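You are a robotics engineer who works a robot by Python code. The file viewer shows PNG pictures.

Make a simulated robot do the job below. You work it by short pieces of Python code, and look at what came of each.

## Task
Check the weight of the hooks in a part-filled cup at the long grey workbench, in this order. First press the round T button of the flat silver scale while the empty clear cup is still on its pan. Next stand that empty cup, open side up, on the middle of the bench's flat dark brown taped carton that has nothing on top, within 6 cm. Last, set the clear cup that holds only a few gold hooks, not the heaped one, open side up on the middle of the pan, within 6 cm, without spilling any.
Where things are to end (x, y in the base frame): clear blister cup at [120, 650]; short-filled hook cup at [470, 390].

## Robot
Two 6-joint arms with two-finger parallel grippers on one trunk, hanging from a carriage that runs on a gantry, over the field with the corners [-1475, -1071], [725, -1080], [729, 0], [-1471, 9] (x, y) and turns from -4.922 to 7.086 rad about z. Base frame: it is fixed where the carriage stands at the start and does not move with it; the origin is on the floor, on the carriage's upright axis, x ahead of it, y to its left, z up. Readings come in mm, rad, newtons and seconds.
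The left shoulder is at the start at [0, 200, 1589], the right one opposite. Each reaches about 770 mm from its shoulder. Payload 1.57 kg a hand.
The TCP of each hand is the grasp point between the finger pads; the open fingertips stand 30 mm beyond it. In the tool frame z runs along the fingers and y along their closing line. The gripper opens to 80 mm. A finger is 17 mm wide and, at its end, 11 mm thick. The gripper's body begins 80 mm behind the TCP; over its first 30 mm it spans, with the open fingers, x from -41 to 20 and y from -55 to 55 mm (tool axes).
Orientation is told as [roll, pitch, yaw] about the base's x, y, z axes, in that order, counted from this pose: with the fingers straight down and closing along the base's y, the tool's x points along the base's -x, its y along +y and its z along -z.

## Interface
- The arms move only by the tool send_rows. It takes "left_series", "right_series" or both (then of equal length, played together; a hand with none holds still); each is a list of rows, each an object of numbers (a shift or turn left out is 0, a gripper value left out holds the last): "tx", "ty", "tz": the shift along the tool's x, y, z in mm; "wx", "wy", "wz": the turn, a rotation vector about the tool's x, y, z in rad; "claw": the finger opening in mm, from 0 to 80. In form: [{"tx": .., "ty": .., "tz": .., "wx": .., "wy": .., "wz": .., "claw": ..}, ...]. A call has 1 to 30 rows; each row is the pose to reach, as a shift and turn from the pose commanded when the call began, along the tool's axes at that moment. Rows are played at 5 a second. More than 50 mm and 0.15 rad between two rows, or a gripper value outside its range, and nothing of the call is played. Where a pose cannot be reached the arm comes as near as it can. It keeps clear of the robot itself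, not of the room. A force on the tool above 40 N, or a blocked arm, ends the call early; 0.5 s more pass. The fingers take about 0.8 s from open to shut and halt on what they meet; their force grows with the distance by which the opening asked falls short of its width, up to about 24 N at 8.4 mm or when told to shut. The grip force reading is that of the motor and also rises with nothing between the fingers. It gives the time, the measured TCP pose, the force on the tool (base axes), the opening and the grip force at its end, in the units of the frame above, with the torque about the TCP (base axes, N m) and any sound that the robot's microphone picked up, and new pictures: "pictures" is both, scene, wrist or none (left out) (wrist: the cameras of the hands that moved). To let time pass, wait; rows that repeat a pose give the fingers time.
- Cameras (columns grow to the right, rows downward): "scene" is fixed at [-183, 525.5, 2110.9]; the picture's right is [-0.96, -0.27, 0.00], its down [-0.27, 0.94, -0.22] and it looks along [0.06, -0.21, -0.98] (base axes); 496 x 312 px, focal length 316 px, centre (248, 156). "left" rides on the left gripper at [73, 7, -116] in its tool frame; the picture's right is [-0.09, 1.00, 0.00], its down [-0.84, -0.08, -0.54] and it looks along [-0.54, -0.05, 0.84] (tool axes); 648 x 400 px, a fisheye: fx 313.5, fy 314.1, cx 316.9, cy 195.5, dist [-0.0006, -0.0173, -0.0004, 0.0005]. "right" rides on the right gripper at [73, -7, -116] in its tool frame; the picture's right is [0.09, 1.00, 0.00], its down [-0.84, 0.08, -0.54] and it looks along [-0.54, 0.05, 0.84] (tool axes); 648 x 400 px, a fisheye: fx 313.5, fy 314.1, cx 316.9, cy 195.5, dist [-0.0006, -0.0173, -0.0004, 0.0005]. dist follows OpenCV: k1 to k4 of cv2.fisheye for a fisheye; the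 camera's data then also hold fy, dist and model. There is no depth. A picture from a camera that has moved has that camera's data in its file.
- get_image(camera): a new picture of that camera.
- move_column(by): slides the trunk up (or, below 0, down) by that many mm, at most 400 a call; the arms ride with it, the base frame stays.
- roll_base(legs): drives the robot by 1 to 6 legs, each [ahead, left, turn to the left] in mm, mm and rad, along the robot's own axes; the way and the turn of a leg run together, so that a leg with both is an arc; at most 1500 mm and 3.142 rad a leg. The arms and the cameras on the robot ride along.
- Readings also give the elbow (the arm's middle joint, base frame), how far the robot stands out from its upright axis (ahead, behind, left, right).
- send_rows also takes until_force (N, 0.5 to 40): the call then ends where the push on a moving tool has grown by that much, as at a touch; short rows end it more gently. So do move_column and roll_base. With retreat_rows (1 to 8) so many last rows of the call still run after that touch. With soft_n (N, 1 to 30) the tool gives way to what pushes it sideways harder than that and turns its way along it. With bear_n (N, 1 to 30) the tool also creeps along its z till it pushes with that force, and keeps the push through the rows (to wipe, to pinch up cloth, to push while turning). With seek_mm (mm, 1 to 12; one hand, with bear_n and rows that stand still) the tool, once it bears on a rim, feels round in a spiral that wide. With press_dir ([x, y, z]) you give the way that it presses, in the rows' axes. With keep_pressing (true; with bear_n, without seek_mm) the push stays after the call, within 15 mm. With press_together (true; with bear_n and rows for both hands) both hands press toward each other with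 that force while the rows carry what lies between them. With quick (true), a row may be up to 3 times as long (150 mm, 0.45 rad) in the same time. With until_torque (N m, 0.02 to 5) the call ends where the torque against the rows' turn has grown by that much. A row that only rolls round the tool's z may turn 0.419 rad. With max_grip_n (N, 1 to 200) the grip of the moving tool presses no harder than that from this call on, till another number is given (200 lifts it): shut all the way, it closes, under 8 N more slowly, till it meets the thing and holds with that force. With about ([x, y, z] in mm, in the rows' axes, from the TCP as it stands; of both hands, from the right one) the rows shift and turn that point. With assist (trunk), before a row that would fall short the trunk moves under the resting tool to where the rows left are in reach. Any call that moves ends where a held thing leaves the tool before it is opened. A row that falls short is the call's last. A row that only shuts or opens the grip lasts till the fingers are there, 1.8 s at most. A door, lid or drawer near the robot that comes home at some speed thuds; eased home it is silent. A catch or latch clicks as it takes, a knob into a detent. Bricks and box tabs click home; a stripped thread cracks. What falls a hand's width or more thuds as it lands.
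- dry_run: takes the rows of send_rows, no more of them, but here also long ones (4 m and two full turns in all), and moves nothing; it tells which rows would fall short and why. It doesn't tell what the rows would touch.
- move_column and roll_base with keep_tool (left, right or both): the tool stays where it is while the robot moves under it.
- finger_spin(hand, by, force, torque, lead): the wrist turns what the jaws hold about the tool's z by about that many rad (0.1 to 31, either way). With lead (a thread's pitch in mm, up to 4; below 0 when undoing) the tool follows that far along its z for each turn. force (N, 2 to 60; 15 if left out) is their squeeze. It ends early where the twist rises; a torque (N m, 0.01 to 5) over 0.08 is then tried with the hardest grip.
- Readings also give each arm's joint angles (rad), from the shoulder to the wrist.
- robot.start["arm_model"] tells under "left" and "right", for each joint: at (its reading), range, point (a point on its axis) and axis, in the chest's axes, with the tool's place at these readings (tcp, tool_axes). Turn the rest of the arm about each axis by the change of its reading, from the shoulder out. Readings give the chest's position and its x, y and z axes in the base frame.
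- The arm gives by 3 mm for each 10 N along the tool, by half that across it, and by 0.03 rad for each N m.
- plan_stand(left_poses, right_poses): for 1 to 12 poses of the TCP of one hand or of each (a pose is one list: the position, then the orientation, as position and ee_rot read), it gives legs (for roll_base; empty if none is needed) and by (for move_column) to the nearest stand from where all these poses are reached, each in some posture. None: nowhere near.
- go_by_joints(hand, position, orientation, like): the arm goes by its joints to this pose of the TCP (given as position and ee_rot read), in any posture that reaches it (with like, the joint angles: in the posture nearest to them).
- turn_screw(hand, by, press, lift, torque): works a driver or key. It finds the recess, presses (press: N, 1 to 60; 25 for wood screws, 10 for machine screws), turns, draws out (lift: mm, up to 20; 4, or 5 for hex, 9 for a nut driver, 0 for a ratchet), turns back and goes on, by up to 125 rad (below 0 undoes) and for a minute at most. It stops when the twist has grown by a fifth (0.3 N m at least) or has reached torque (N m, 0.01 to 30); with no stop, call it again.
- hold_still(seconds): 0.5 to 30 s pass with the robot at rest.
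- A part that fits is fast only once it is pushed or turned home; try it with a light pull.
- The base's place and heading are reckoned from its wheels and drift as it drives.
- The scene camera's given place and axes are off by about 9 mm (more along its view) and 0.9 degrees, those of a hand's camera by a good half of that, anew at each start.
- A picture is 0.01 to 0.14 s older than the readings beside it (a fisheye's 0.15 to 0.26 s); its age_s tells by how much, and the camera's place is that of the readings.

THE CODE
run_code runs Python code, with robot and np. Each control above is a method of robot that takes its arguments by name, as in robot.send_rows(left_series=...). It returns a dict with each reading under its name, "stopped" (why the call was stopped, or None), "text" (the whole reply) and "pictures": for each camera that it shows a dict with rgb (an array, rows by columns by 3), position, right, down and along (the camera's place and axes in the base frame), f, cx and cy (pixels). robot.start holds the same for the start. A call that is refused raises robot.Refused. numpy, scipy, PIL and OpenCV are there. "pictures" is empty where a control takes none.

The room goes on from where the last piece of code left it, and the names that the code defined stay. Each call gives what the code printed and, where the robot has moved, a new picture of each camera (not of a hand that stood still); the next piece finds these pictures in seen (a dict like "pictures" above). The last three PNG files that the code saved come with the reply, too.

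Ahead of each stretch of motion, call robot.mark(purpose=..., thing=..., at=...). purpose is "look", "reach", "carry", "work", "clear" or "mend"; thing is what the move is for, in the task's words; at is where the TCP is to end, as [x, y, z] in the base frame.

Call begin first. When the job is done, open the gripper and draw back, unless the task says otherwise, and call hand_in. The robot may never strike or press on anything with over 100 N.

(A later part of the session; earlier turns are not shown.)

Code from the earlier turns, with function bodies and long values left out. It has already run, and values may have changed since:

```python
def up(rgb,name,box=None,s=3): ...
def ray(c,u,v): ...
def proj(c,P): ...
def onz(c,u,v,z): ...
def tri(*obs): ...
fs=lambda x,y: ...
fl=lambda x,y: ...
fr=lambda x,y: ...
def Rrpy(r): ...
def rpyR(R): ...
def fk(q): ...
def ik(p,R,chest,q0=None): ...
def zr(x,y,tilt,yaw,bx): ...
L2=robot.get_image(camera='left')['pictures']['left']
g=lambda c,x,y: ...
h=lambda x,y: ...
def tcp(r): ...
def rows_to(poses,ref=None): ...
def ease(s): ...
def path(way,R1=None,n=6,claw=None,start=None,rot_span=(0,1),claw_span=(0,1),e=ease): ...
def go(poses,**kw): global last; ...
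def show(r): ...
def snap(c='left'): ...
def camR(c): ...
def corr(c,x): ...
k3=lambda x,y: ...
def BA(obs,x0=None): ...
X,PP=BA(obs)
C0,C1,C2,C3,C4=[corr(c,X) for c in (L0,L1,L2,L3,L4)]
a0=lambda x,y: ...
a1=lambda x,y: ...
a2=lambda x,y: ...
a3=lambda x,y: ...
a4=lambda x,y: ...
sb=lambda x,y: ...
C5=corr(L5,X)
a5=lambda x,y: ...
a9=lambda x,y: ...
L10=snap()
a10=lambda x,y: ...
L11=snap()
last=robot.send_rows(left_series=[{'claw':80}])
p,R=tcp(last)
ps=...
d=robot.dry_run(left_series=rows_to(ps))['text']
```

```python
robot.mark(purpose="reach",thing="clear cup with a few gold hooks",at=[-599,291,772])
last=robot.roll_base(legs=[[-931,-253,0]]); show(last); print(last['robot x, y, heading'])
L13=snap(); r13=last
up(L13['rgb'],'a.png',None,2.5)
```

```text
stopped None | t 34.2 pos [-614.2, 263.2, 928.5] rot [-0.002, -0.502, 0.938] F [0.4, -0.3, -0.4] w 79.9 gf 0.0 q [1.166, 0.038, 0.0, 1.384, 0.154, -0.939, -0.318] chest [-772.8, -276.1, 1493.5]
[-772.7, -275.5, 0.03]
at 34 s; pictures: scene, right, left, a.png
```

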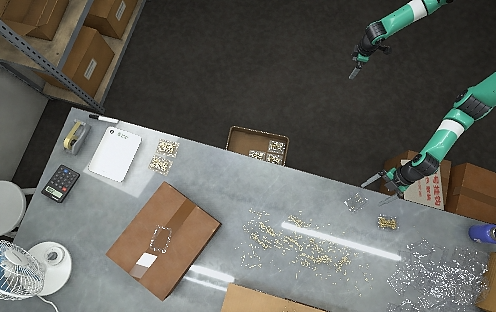

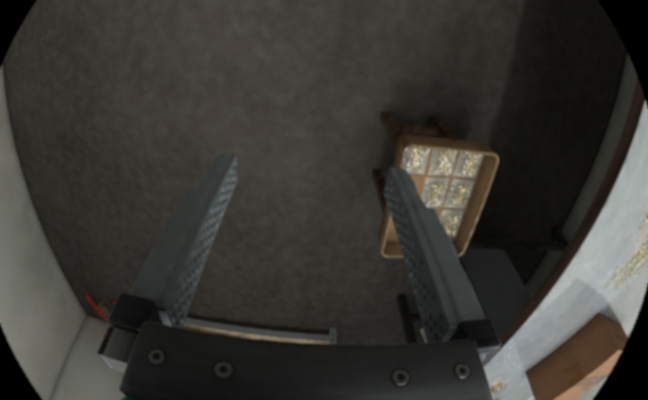

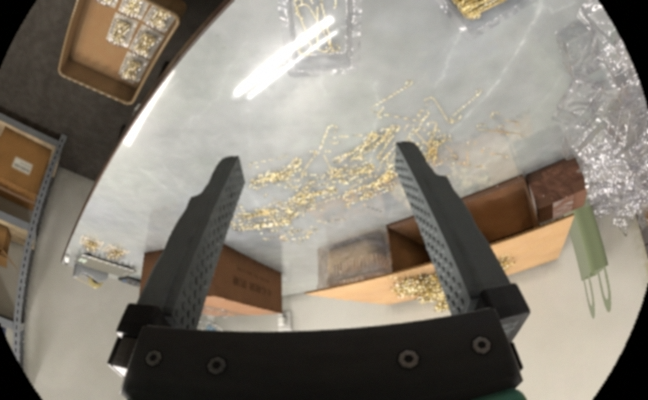

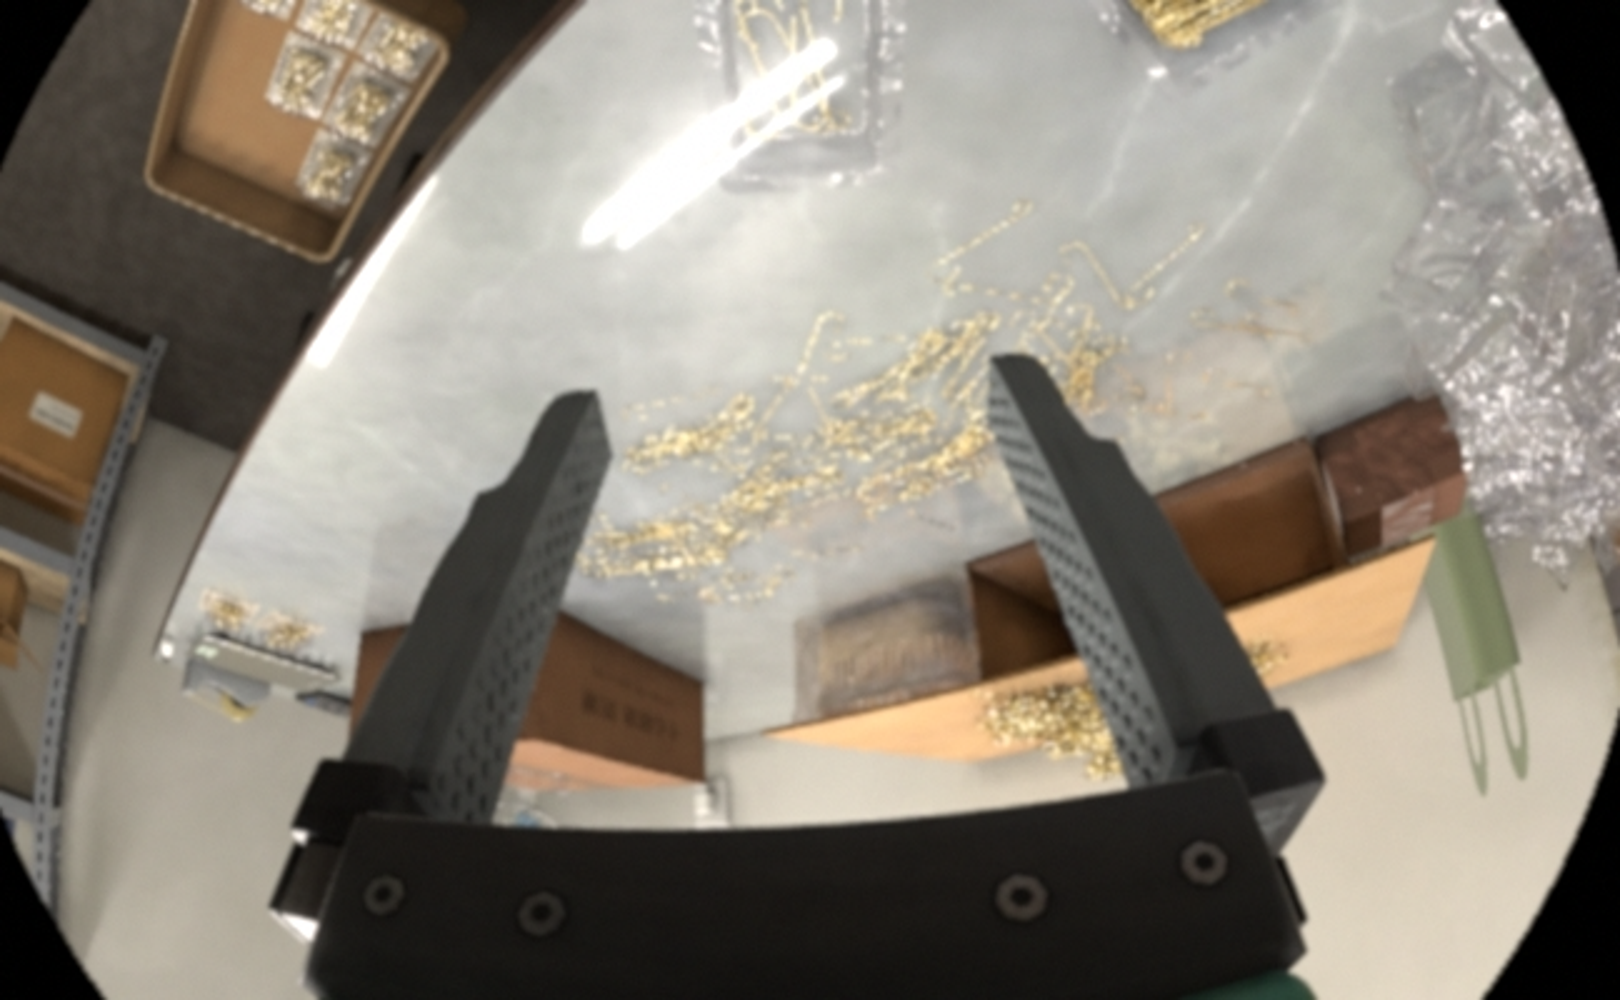

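```python
last=robot.move_column(by=-95); show(last)
L14=snap(); r14=last
up(L13['rgb'],'a.png',(250,0,520,140),5)
up(L14['rgb'],'b.png',(220,0,420,180),6.5)
```

```text
stopped None | t 35.9 pos [-613.7, 263.6, 834.3] rot [-0.002, -0.502, 0.938] F [0.0, 0.4, 0.6] w 79.9 gf 0.0 q [1.166, 0.038, 0.0, 1.379, 0.154, -0.934, -0.318] chest [-772.1, -276.2, 1400.7]
at 36 s; pictures: scene, right, left, a.png, b.png
```

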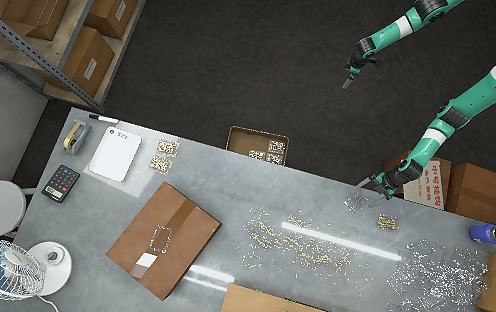

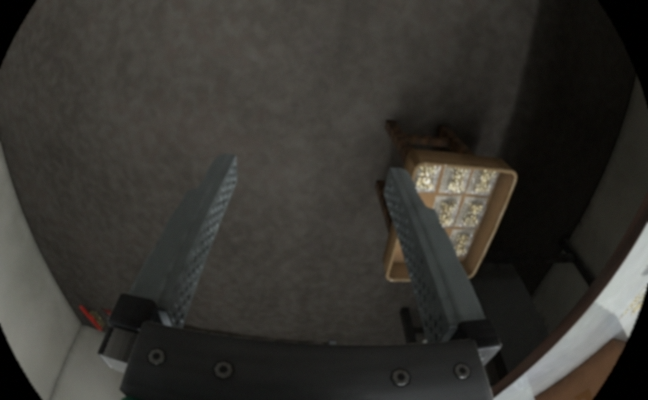

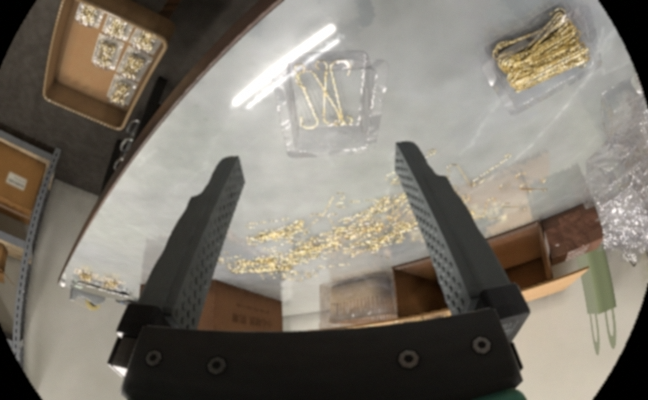

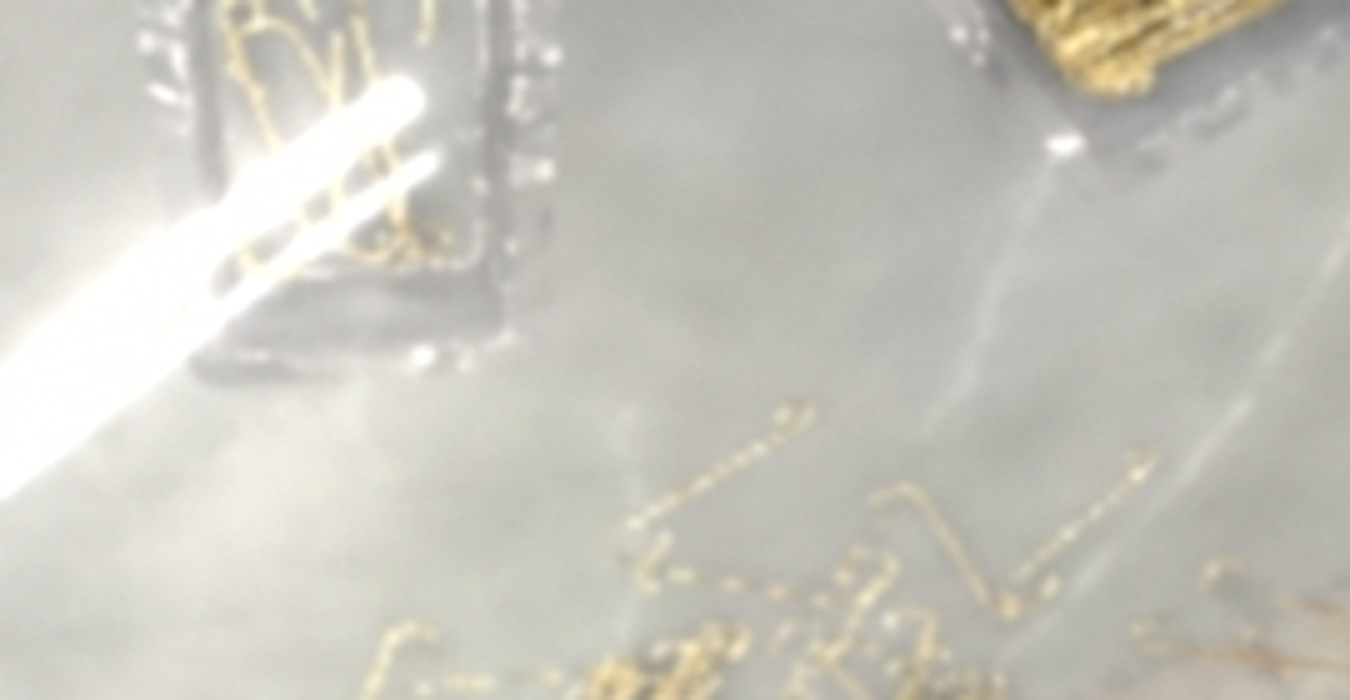

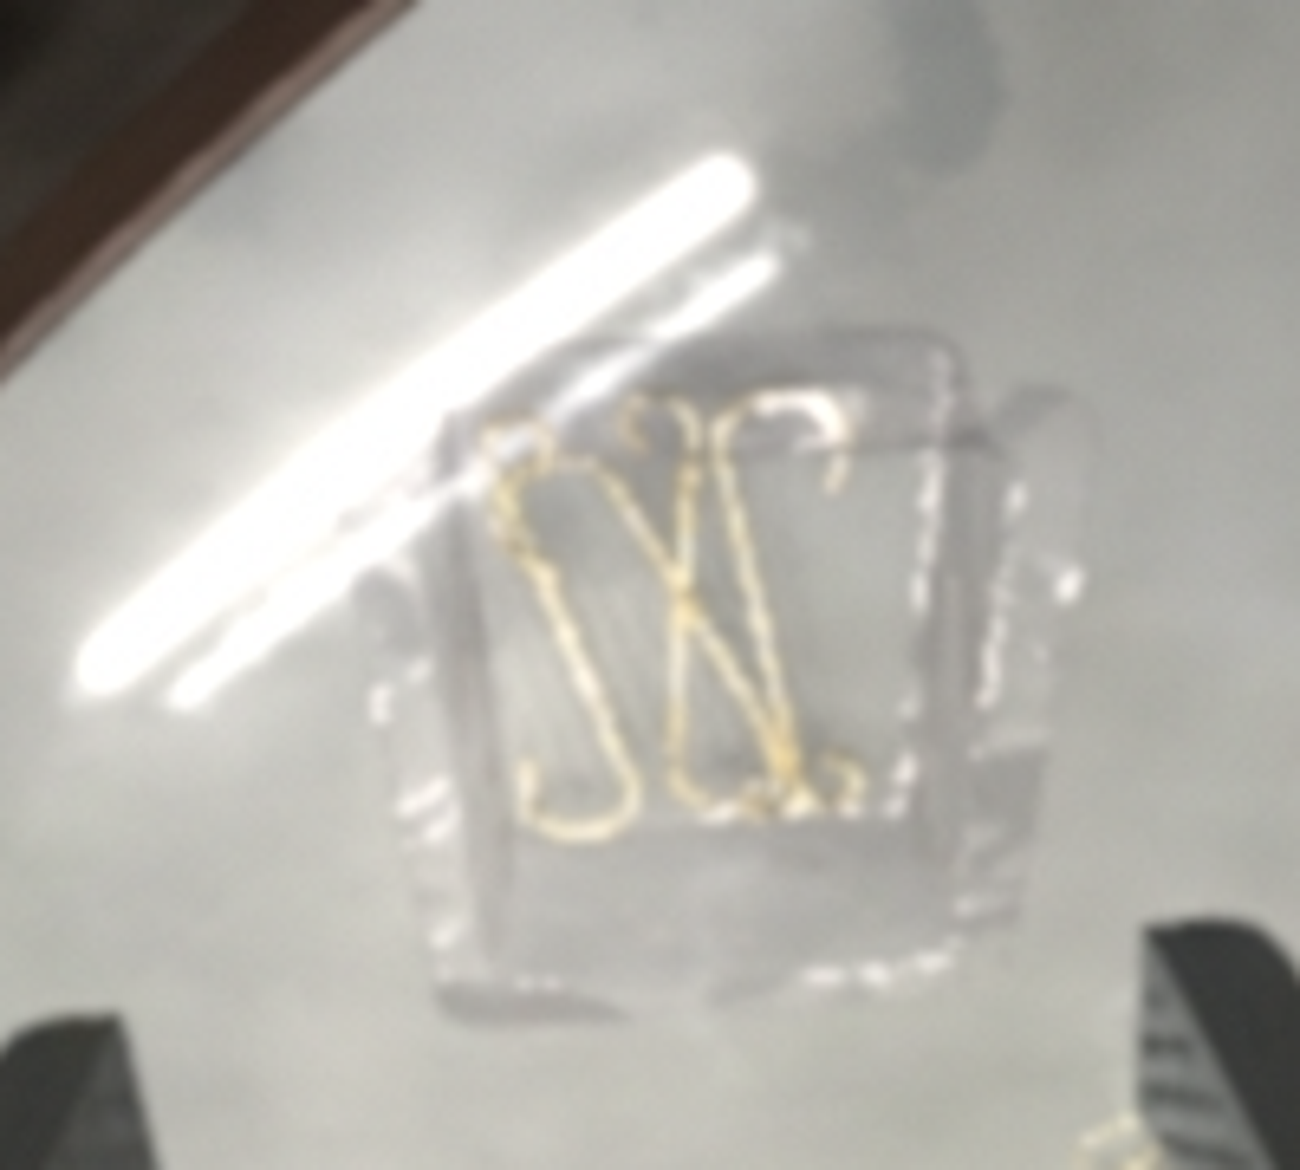

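```python
C13,C14=corr(L13,X),corr(L14,X)
a13=lambda x,y:(C13,250+x/5-.5,y/5-.5)
a14=lambda x,y:(C14,220+x/6.5-.5,y/6.5-.5)
print('S top',tri(a13(270,22),a14(570,462)))
print('tip',tri(a13(425,42),a14(835,490)))
print('knot',tri(a13(405,242),a14(792,780)))
print('floor corner',tri(a13(478,260),a14(900,810)))
print('flange corner',tri(a13(191,378),a14(437,1015)))
print('rim corner',tri(a13(508,340),a14(955,950)))
def cupfit(left,right,near,far):
    l=np.array(left)[:,:2];r_=np.array(right)[:,:2]
    best=None
    for yaw in np.arange(0.6,1.3,0.002):
        n=np.array([-np.sin(yaw),np.cos(yaw)]); e=np.var(l@n)*len(l)+np.var(r_@n)*len(r_)
        if best is None or e<best[0]: best=(e,yaw)
    yaw=best[1]; n=np.array([-np.sin(yaw),np.cos(yaw)]); t=np.array([np.cos(yaw),np.sin(yaw)])
    a,b=(l@n).mean(),(r_@n).mean(); c,d=(np.array(near)[:,:2]@t).mean(),(np.array(far)[:,:2]@t).mean()
    print('yaw',round(yaw,3),'width',round(b-a,1),'len',round(d-c,1),'res',(l@n-a).round(1),(r_@n-b).round(1))
    return n*(a+b)/2+t*(c+d)/2,yaw
for z in (754,758,762):
    O=lambda *q:[onz(*a14(*k),z) for k in q]
    print(z,cupfit(O((350,600),(372,715),(402,825),(436,995)),O((1100,440),(1080,590),(1047,750),(1018,915)),O((1040,385),(450,410)),O((500,1027),(620,1020))))
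print('foot',[onz(*a14(*k),736) for k in ((600,335),(920,325),(520,835),(900,812))])
```

```text
S top (array([-602.9,  272.6,  734.8]), [1.3, 1.3])
tip (array([-620.8,  293.4,  735.2]), [1.2, 1.2])
knot (array([-589.3,  327.8,  734. ]), [1.6, 1.6])
floor corner (array([-597.9,  338.8,  736.7]), [1.0, 1.0])
flange corner (array([-544.9,  313.5,  754.1]), [1.0, 1.0])
rim corner (array([-596.5,  348.7,  751.8]), [1.5, 1.5])
yaw 0.914 width 69.3 len 94.0 res [-0.2 -0.4  0.4  0.2] [ 0.   0.4 -0.2 -0.2]
754 (array([-599.67,  301.07]), np.float64(0.9140000000000003))
yaw 0.914 width 67.4 len 91.4 res [-0.2 -0.4  0.4  0.2] [ 0.   0.4 -0.2 -0.2]
758 (array([-602.15,  297.47]), np.float64(0.9140000000000003))
yaw 0.914 width 65.5 len 88.8 res [-0.2 -0.3  0.3  0.2] [ 0.   0.4 -0.2 -0.2]
762 (array([-604.62,  293.87]), np.float64(0.9140000000000003))
foot [array([-617.14,  262.56,  736.  ]), array([-641.03,  281.4 ,  736.  ]), array([-561.36,  312.22,  736.  ]), array([-598.22,  340.21,  736.  ])]
at 36 s; pictures: none, as the robot has not moved
```

```python
Rh=Rrpy([0,-0.5,0.914]); t_=np.array([np.cos(.914),np.sin(.914),0])
G2=np.array([-601.2,298.8,771])-6*t_
ps=path([G2+[0,0,48]-8*t_,G2+[0,0,25]-3*t_],Rh,n=5,claw=(80,80))
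d=robot.dry_run(left_series=rows_to(ps+[(G2,Rh,80)]))['text']; print(d)
robot.mark(purpose="reach",thing="clear cup with a few gold hooks",at=[float(v) for v in G2.round()])
if d.startswith('every'):
    go(ps); L15=snap(); r15=last
    up(L15['rgb'],'a.png',(200,20,440,240),5.5)
```

```text
every row is in reach
stopped None | t 37.3 pos [-607.7, 291.9, 794.3] rot [-0.004, -0.503, 0.915] F [-0.2, -0.5, -0.5] w 79.9 gf 0.1 q [1.189, 0.209, 0.0, 0.977, 0.225, -0.716, -0.436] chest [-772.1, -276.2, 1400.7]
["left joints allow a turn about the tool's z of: [2.443, -3.316]"]
at 37 s; pictures: scene, left, a.png
```

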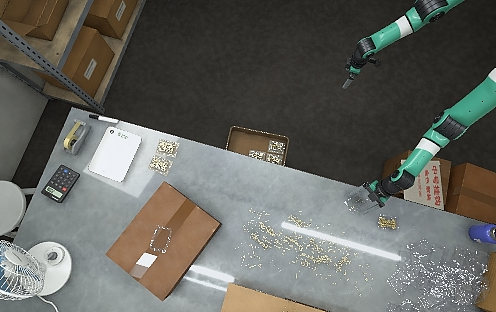

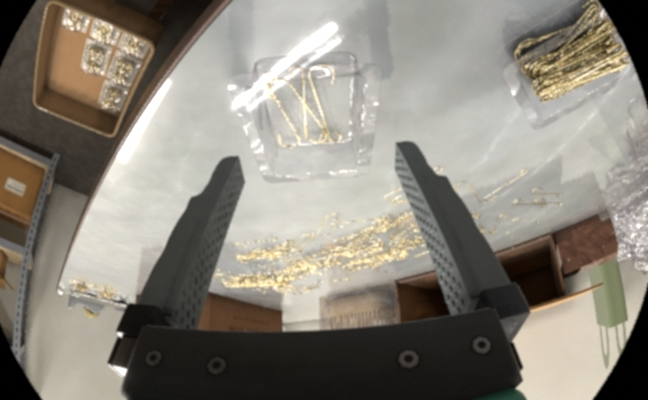

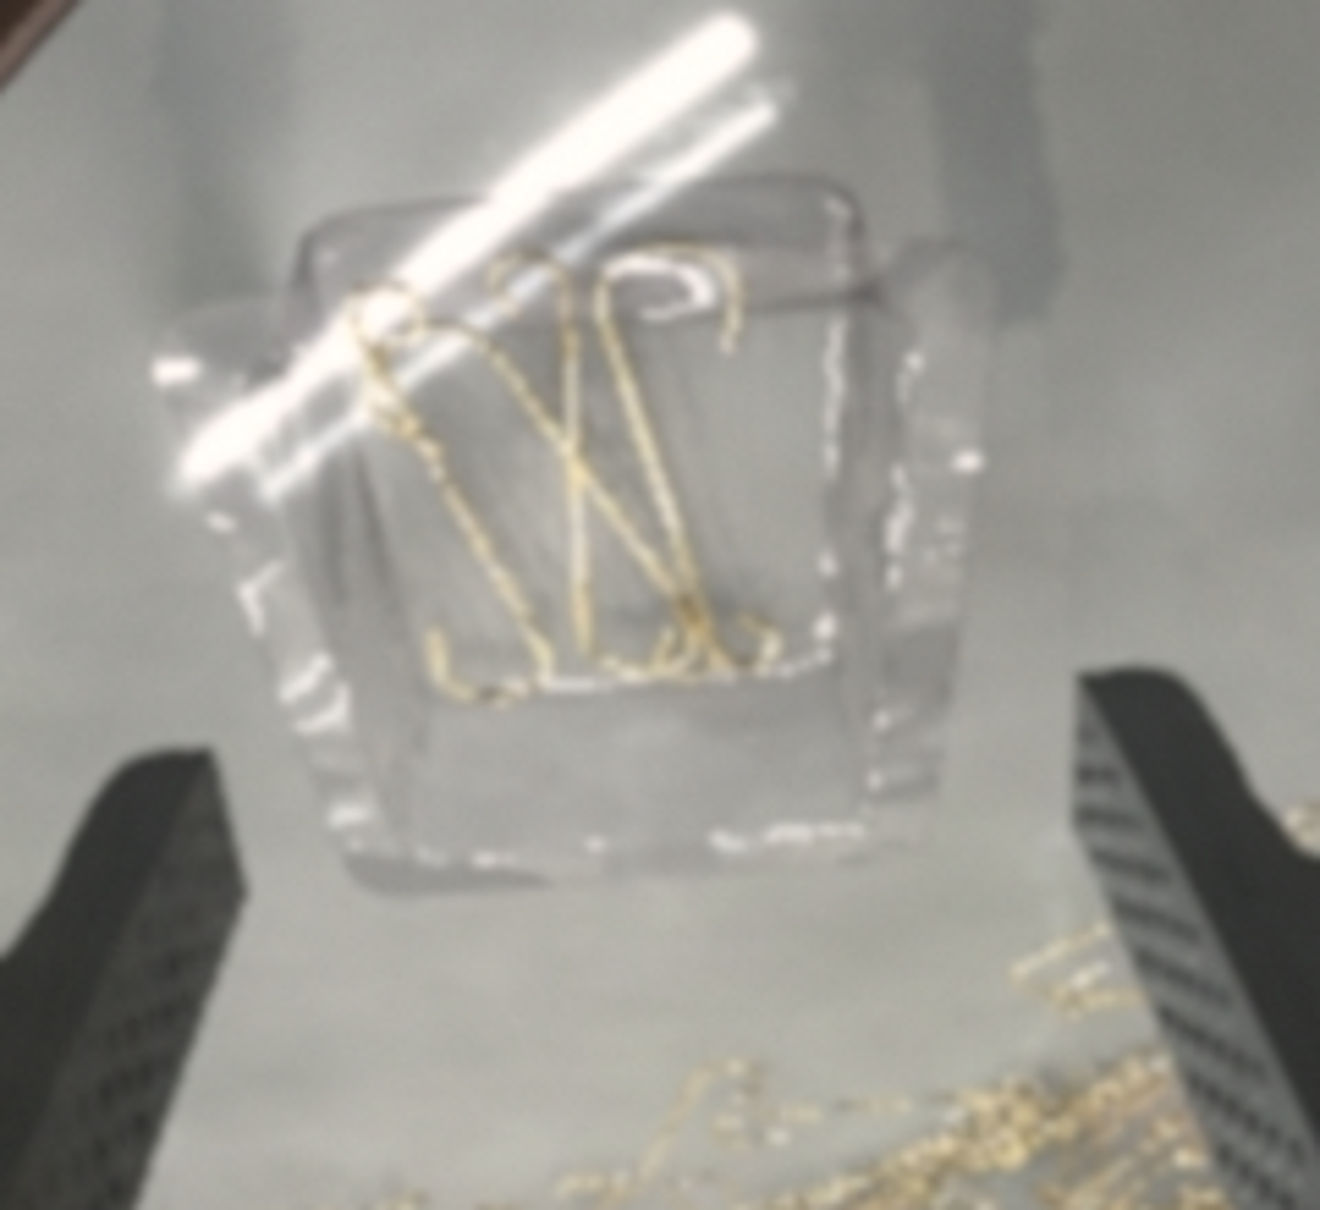

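```python
C15=corr(L15,X); a15=lambda x,y:(C15,200+x/5.5-.5,20+y/5.5-.5)
for z in (754,756,758):
    O=lambda *q:[onz(*a15(*k),z) for k in q]
    c2,y2=cupfit(O((152,375),(205,522),(278,695),(330,830)),O((997,300),(985,460),(962,640),(936,790)),O((930,238),(230,305)),O((400,897),(550,885),(850,862)))
    print(z,c2,y2)
print('tip',tri(a13(425,42),a14(835,490),a15(731,352)),'cross',tri(a14(683,595),a15(577,472),a13(338,95)))
p,R=tcp(last); print(p+(0,0,0))
```

```text
yaw 0.914 width 69.7 len 93.5 res [ 0.  -0.2  0.2 -0. ] [-0.3  0.3  0.3 -0.3]
754 [-597.81  301.46] 0.9140000000000003
yaw 0.914 width 68.4 len 91.7 res [ 0.  -0.2  0.2 -0. ] [-0.3  0.3  0.3 -0.3]
756 [-599.42  299.6 ] 0.9140000000000003
yaw 0.914 width 67.1 len 90.0 res [ 0.  -0.2  0.2 -0. ] [-0.3  0.3  0.3 -0.3]
758 [-601.04  297.74] 0.9140000000000003
tip (array([-621.3,  292.7,  736.9]), [1.4, 1.2, 0.6]) cross (array([-605.1,  287.9,  745.3]), [0.9, 1.1, 1.5])
[-607.7  291.9  794.3]
at 37 s; pictures: none, as the robot has not moved
```

```python
G2=np.array([-600.6,298.2,771.5])-6*t_
ps=path([G2],Rh,n=5,claw=(80,80))
robot.mark(purpose="reach",thing="clear cup with a few gold hooks",at=[float(v) for v in G2.round()])
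go(ps,until_force=4)
if last['stopped'] is None:
    last=robot.send_rows(left_series=[{'claw':0}],max_grip_n=3.5); show(last)
    L16=snap(); r16=last
    up(L16['rgb'],'a.png',(190,40,450,260),4.5)
```

```text
stopped None | t 38.8 pos [-603.2, 295.6, 772.6] rot [0.002, -0.496, 0.914] F [-0.6, -0.2, 0.1] w 79.9 gf 0.0 q [1.175, 0.302, 0.0, 0.721, 0.253, -0.559, -0.471] chest [-772.1, -276.2, 1400.7]
["left joints allow a turn about the tool's z of: [2.443, -3.491]"]
stopped None | t 40.4 pos [-603.2, 295.7, 772.6] rot [0.002, -0.496, 0.914] F [0.1, 0.3, 0.9] w 64.3 gf 3.6 q [1.175, 0.302, 0.0, 0.721, 0.253, -0.559, -0.471] chest [-772.1, -276.2, 1400.7]
["left joints allow a turn about the tool's z of: [2.443, -3.491]"]
at 40 s; pictures: scene, left, a.png
```

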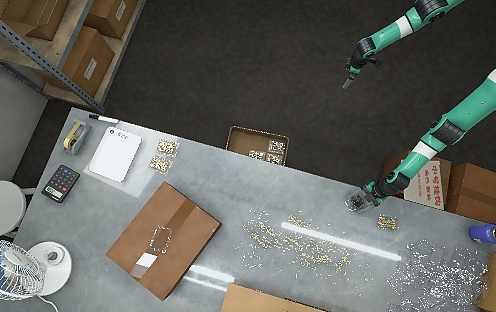

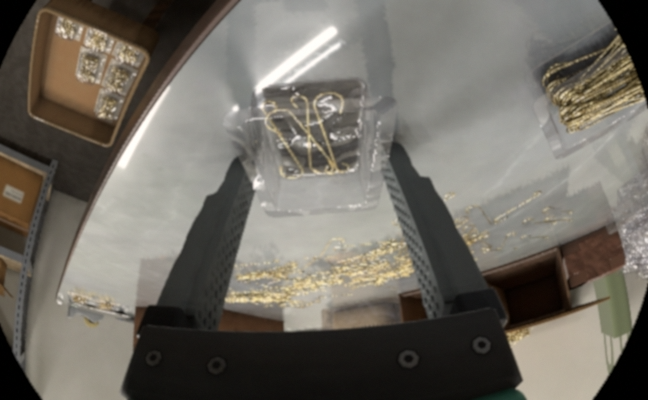

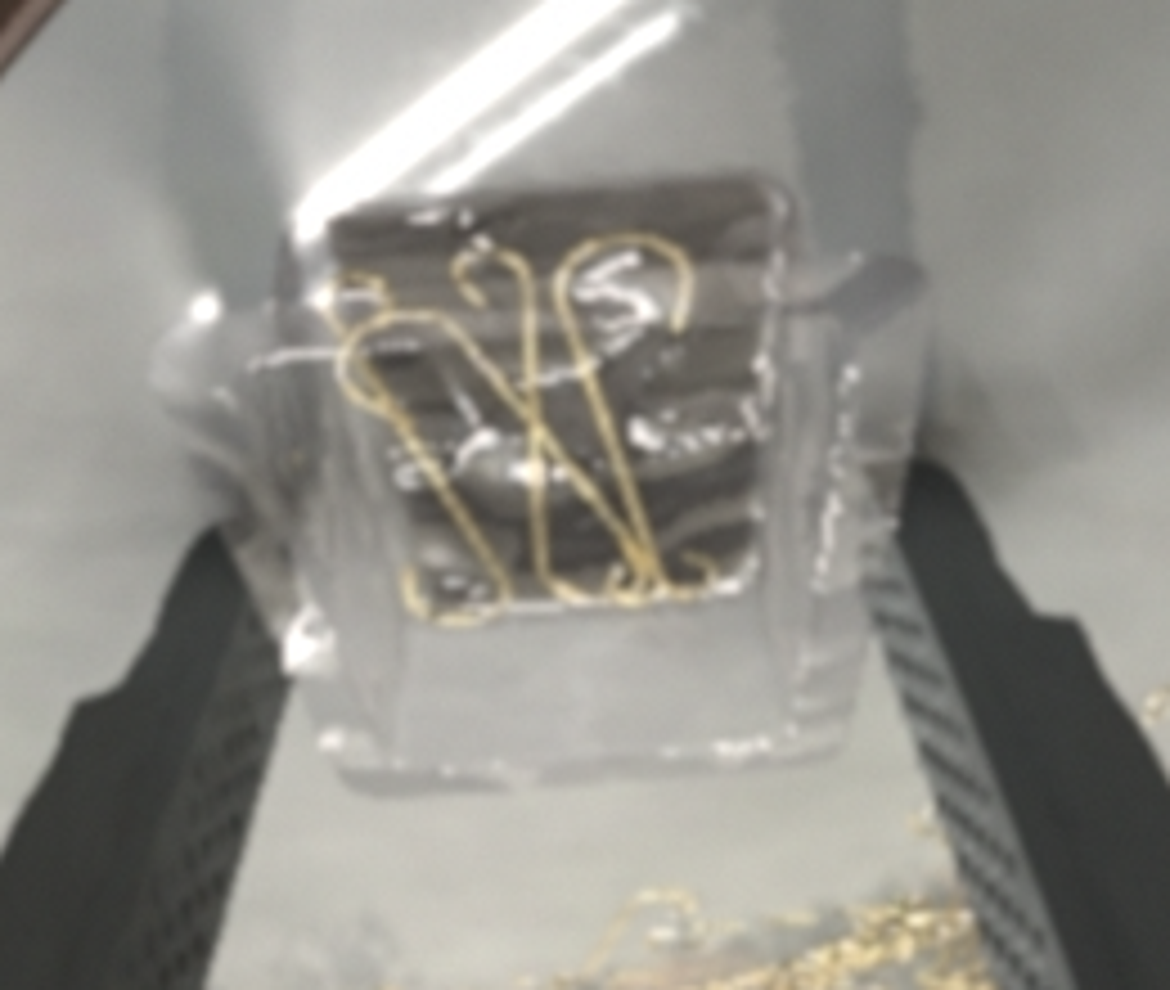

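```python
p,R=tcp(last)
ps=path([p+[0,0,45],[-619,260,828]],R,n=7)
d=robot.dry_run(left_series=rows_to(ps))['text']; print(d)
robot.mark(purpose="carry",thing="clear cup with a few gold hooks",at=[466,385,793])
if d.startswith('every'):
    go(ps); L17=snap(); r17=last; print(last['robot x, y, heading'])
    up(L17['rgb'],'a.png',(190,40,450,260),4.5)
```

```text
every row is in reach
stopped None | t 42.3 pos [-618.5, 258.8, 828.2] rot [0.002, -0.496, 0.914] F [0.6, 0.2, -0.1] w 63.9 gf 2.5 q [1.182, 0.024, 0.0, 1.379, 0.169, -0.932, -0.365] chest [-772.1, -276.2, 1400.7]
["left joints allow a turn about the tool's z of: [2.618, -3.316]"]
[-773.0, -275.6, 0.03]
at 42 s; pictures: scene, left, a.png
```

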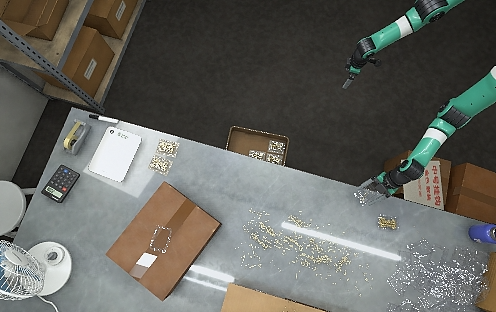

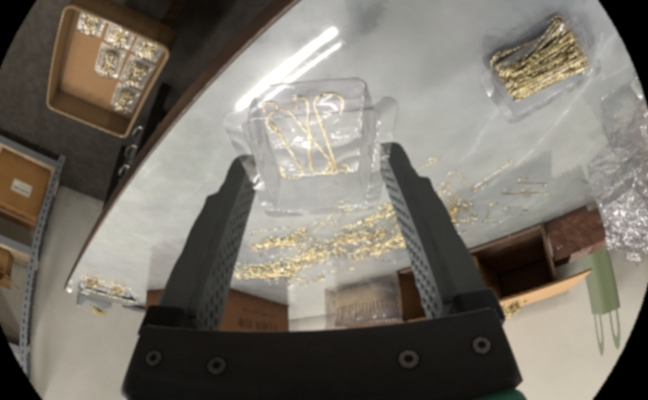

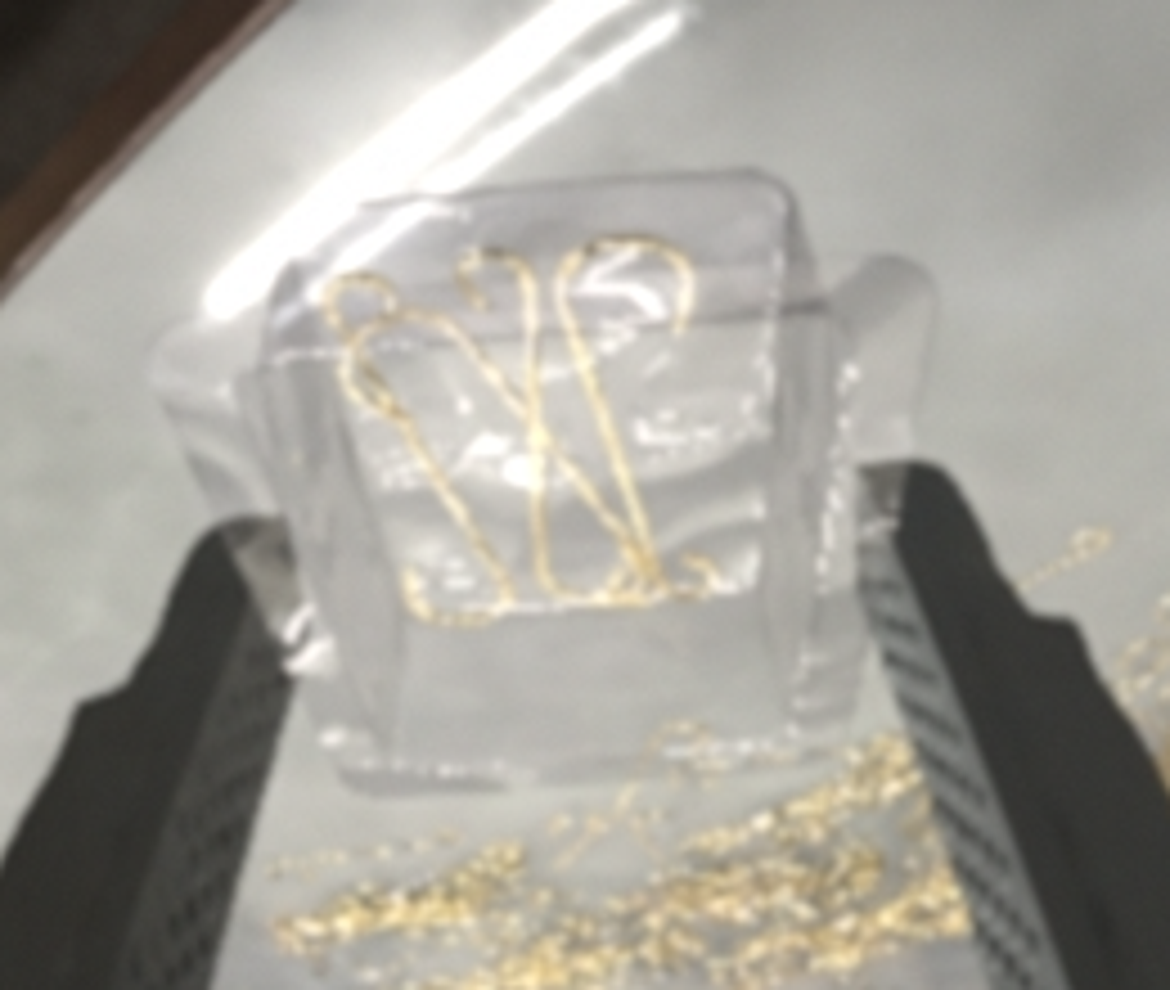

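```python
p,R=tcp(last); hd=last['robot x, y, heading'][2]
dx,dy=442-p[0],330-p[1]
leg=[float(dx*np.cos(hd)+dy*np.sin(hd)),float(-dx*np.sin(hd)+dy*np.cos(hd)),0]; print(leg)
robot.mark(purpose="carry",thing="clear cup with a few gold hooks",at=[466,385,793])
last=robot.roll_base(legs=[leg]); show(last); print(last['robot x, y, heading'])
L18=snap(); r18=last
up(L18['rgb'],'a.png',None,2.5)
```

```text
[1062.158490405219, 39.357734438181254, 0]
stopped None | t 48.1 pos [462.0, 341.2, 829.4] rot [0.004, -0.496, 0.929] F [0.6, 0.4, -0.9] w 63.9 gf 2.6 q [1.182, 0.024, 0.0, 1.379, 0.171, -0.932, -0.365] chest [316.2, -197.7, 1400.2]
[313.0, -196.0, 0.045]
at 48 s; pictures: scene, right, left, a.png
```

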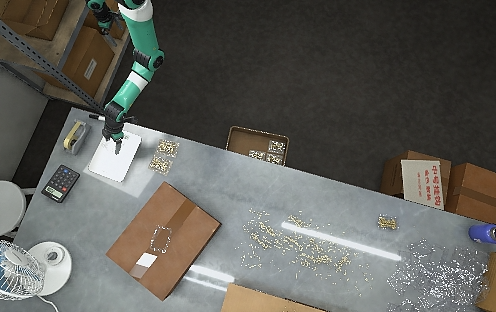

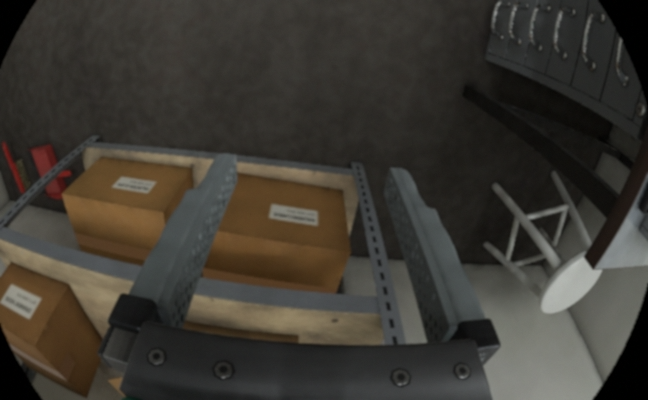

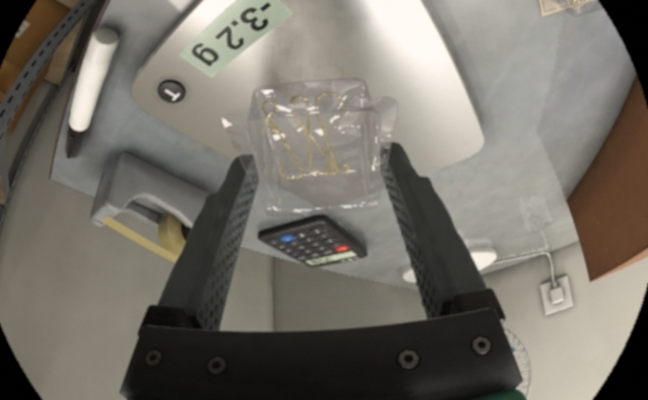

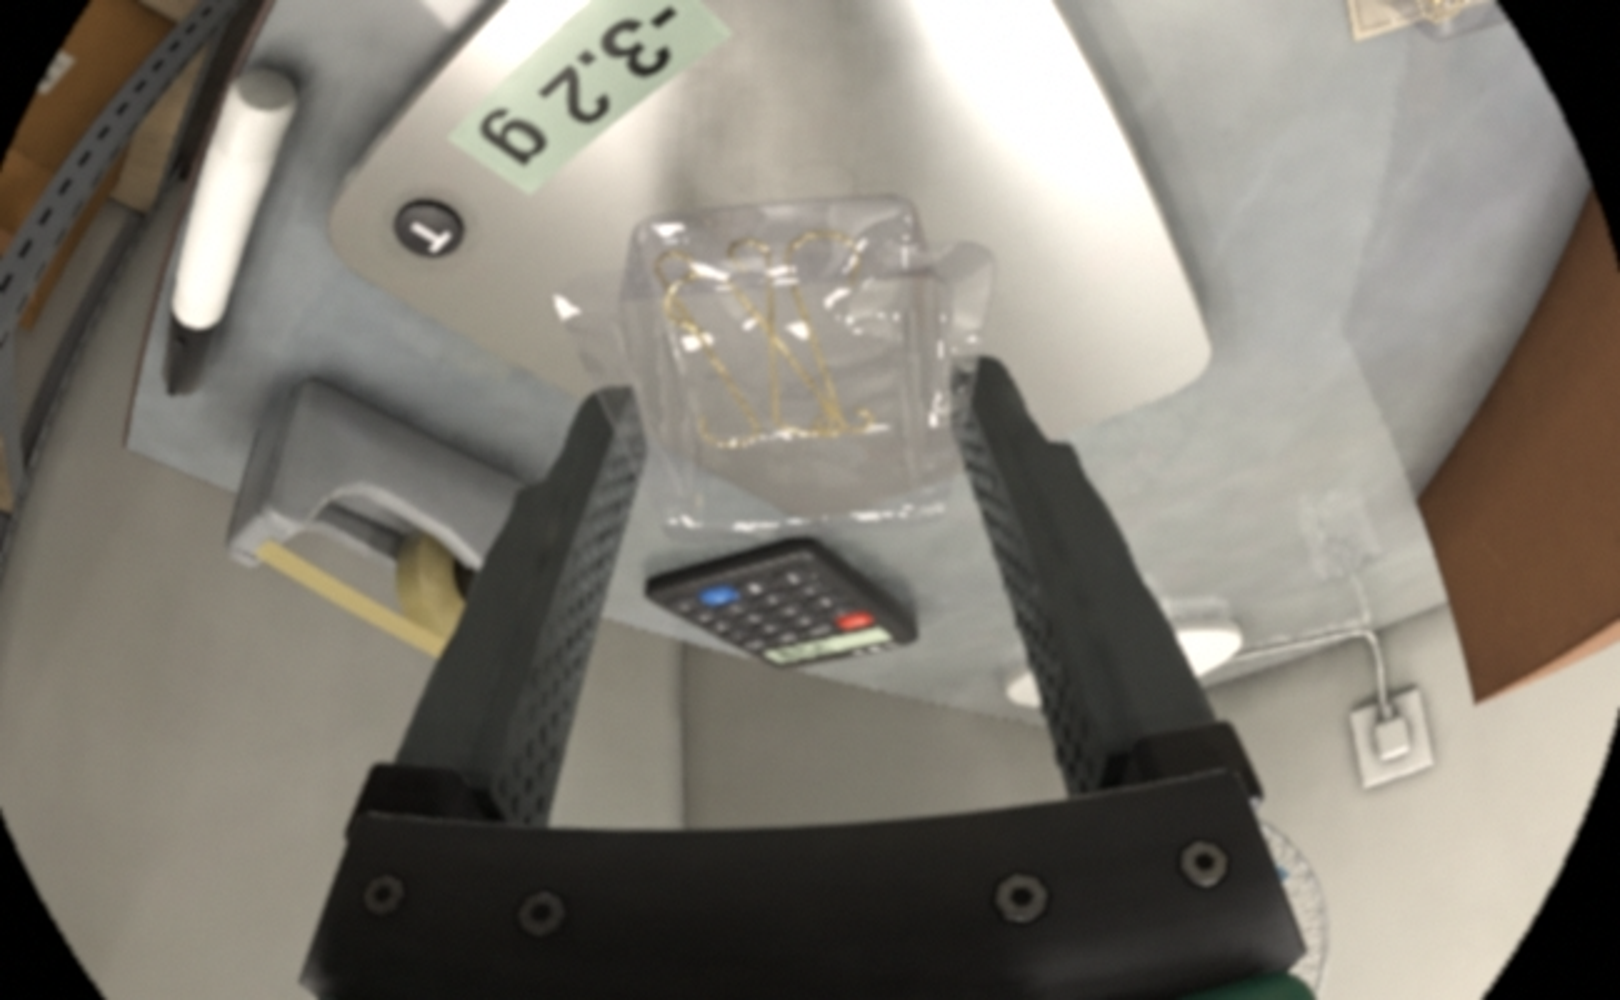

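```python
C18=corr(L18,X); a18=lambda x,y:(C18,x/2.5-.5,y/2.5-.5)
print('btn',onz(*a18(430,231),758),'was',onz(C5,183.5,168,758),PP['btn'])
print('d1',onz(*a18(447,135),756),onz(C3,*k3(407,216)[1:],756),'d2',onz(*a18(530,194),756),onz(C3,*k3(737,199)[1:],756),'d4',onz(*a18(733,36),756),onz(C2,*g(L2,752,182)[1:],756))
print('pan edges now',[onz(*a18(*q),756) for q in ((1060,10),(1190,300),(1120,412),(470,330),(420,85))])
print('pan edges before',[onz(C5,*q,756) for q in ((110,3),(85,60),(125,145),(230,182),(380,176),(450,125),(495,40))])
```

```text
btn [524.45 285.94 758.  ] was [524.83 283.89 758.  ] [523.28 284.26 755.67]
d1 [498.51 274.64 756.  ] [496.52 274.2  756.  ] d2 [500.48 299.14 756.  ] [497.22 298.46 756.  ] d4 [440.37 303.02 756.  ] [438.3  299.76 756.  ]
pan edges now [array([386.98, 337.59, 756.  ]), array([394.45, 443.3 , 756.  ]), array([434.05, 486.6 , 756.  ]), array([552.59, 314.16, 756.  ]), array([490.91, 262.68, 756.  ])]
pan edges before [array([384.92, 300.13, 756.  ]), array([411.2 , 266.23, 756.  ]), array([489.72, 248.74, 756.  ]), array([554.29, 312.88, 756.  ]), array([562.57, 435.52, 756.  ]), array([501.1 , 479.06, 756.  ]), array([429.01, 488.34, 756.  ])]
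at 48 s; pictures: none, as the robot has not moved
```

```python
p,R=tcp(last)
T=np.array([469,387,791.5])
ps=path([[468,384,828],T+[0,0,10]],R,n=6)
d=robot.dry_run(left_series=rows_to(ps+[(T,R,None)]))['text']; print(d)
robot.mark(purpose="carry",thing="clear cup with a few gold hooks",at=[469,387,793])
if d.startswith('every'):
    go(ps)
    go(path([T],R,n=5,e=lambda s:np.sin(s*np.pi/2)),until_force=2)
    L19=snap(); r19=last
    up(L19['rgb'],'a.png',(130,0,450,260),4)
```

```text
every row is in reach
stopped None | t 49.8 pos [469.5, 388.1, 799.6] rot [0.004, -0.496, 0.929] F [0.2, -0.2, -1.0] w 63.9 gf 2.4 q [1.208, 0.25, 0.0, 0.948, 0.223, -0.735, -0.454] chest [316.4, -197.7, 1400.2]
["left joints allow a turn about the tool's z of: [2.443, -3.316]"]
stopped None | t 51.3 pos [467.3, 386.7, 793.2] rot [0.004, -0.496, 0.929] F [0.5, -0.9, 0.2] w 63.9 gf 2.4 q [1.213, 0.264, 0.0, 0.885, 0.239, -0.689, -0.476] chest [316.4, -197.7, 1400.2]
["left joints allow a turn about the tool's z of: [2.443, -3.491]"]
at 51 s; pictures: scene, left, a.png
```

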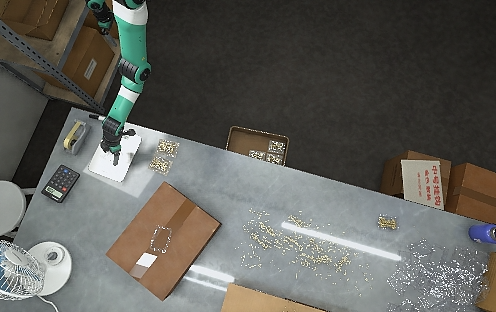

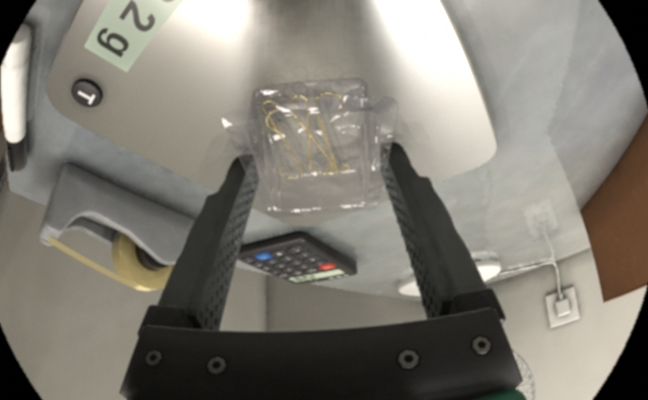

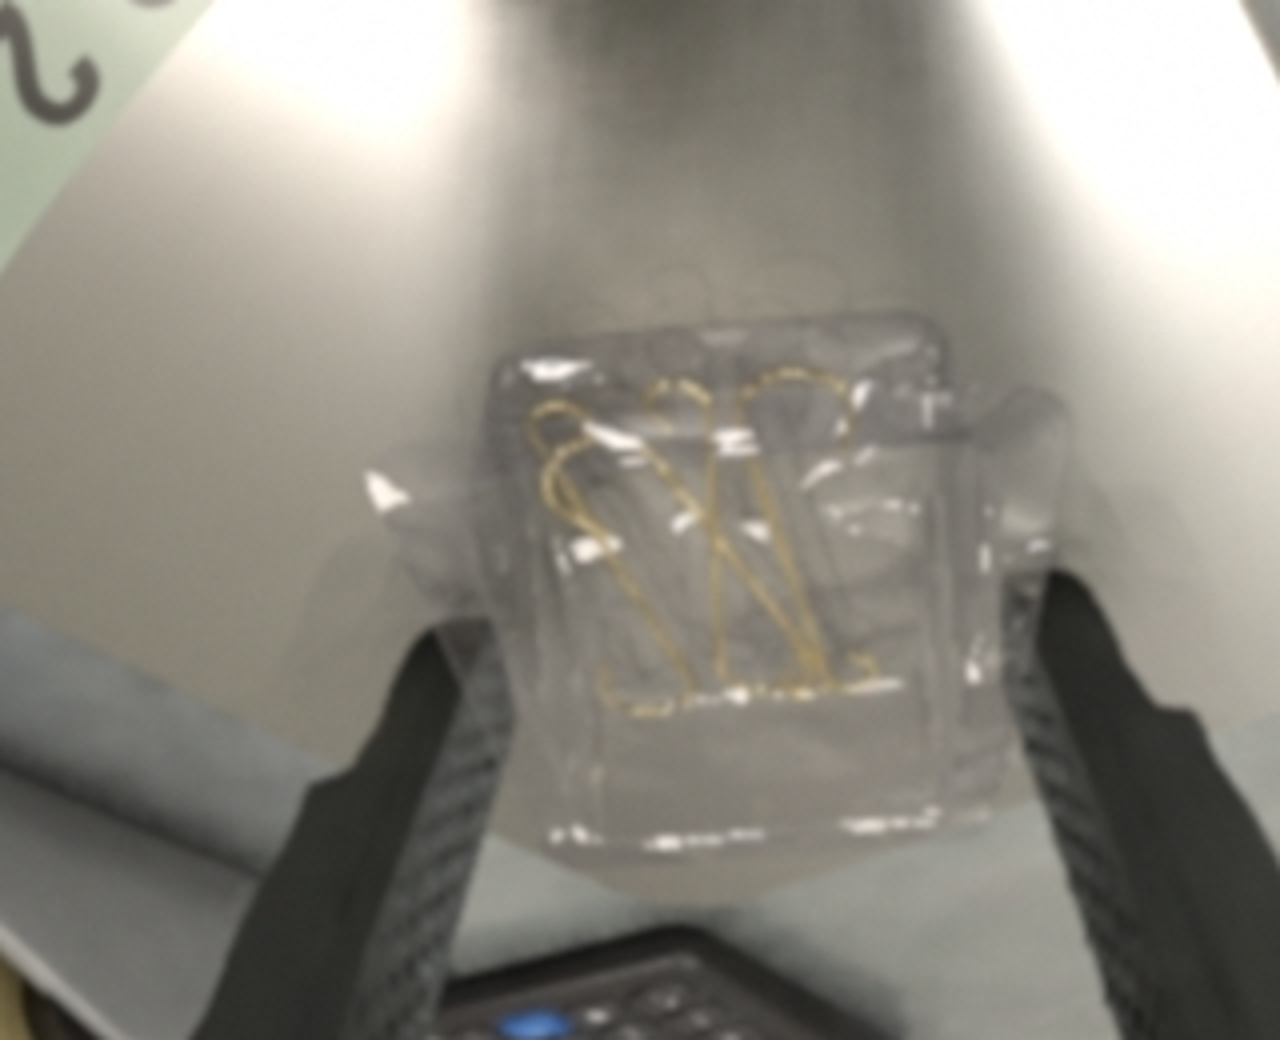

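```python
p,R=tcp(last)
go([(p+[0,0,-z],R,None) for z in (1,2,2.6,3)],until_force=1.8)
L20=snap(); r20=last
up(L20['rgb'],'a.png',(60,0,450,260),3.5)
```

```text
stopped stopped in row 4 (left hand): the force on the tool changed by as much as was asked; the commanded pose now lies on the row's line, as far along as the tool got | t 52.9 pos [467.6, 386.1, 789.8] rot [0.004, -0.496, 0.929] F [-0.4, 0.3, 0.4] w 63.9 gf 2.3 q [1.213, 0.271, 0.0, 0.866, 0.243, -0.677, -0.482] chest [316.4, -197.7, 1400.2]
["left joints allow a turn about the tool's z of: [2.443, -3.491]", "stopped in row 4 (left hand): the force on the tool changed by as much as was asked; the commanded pose now lies on the row's line, as far along as the tool got"]
at 53 s; pictures: scene, a.png
```

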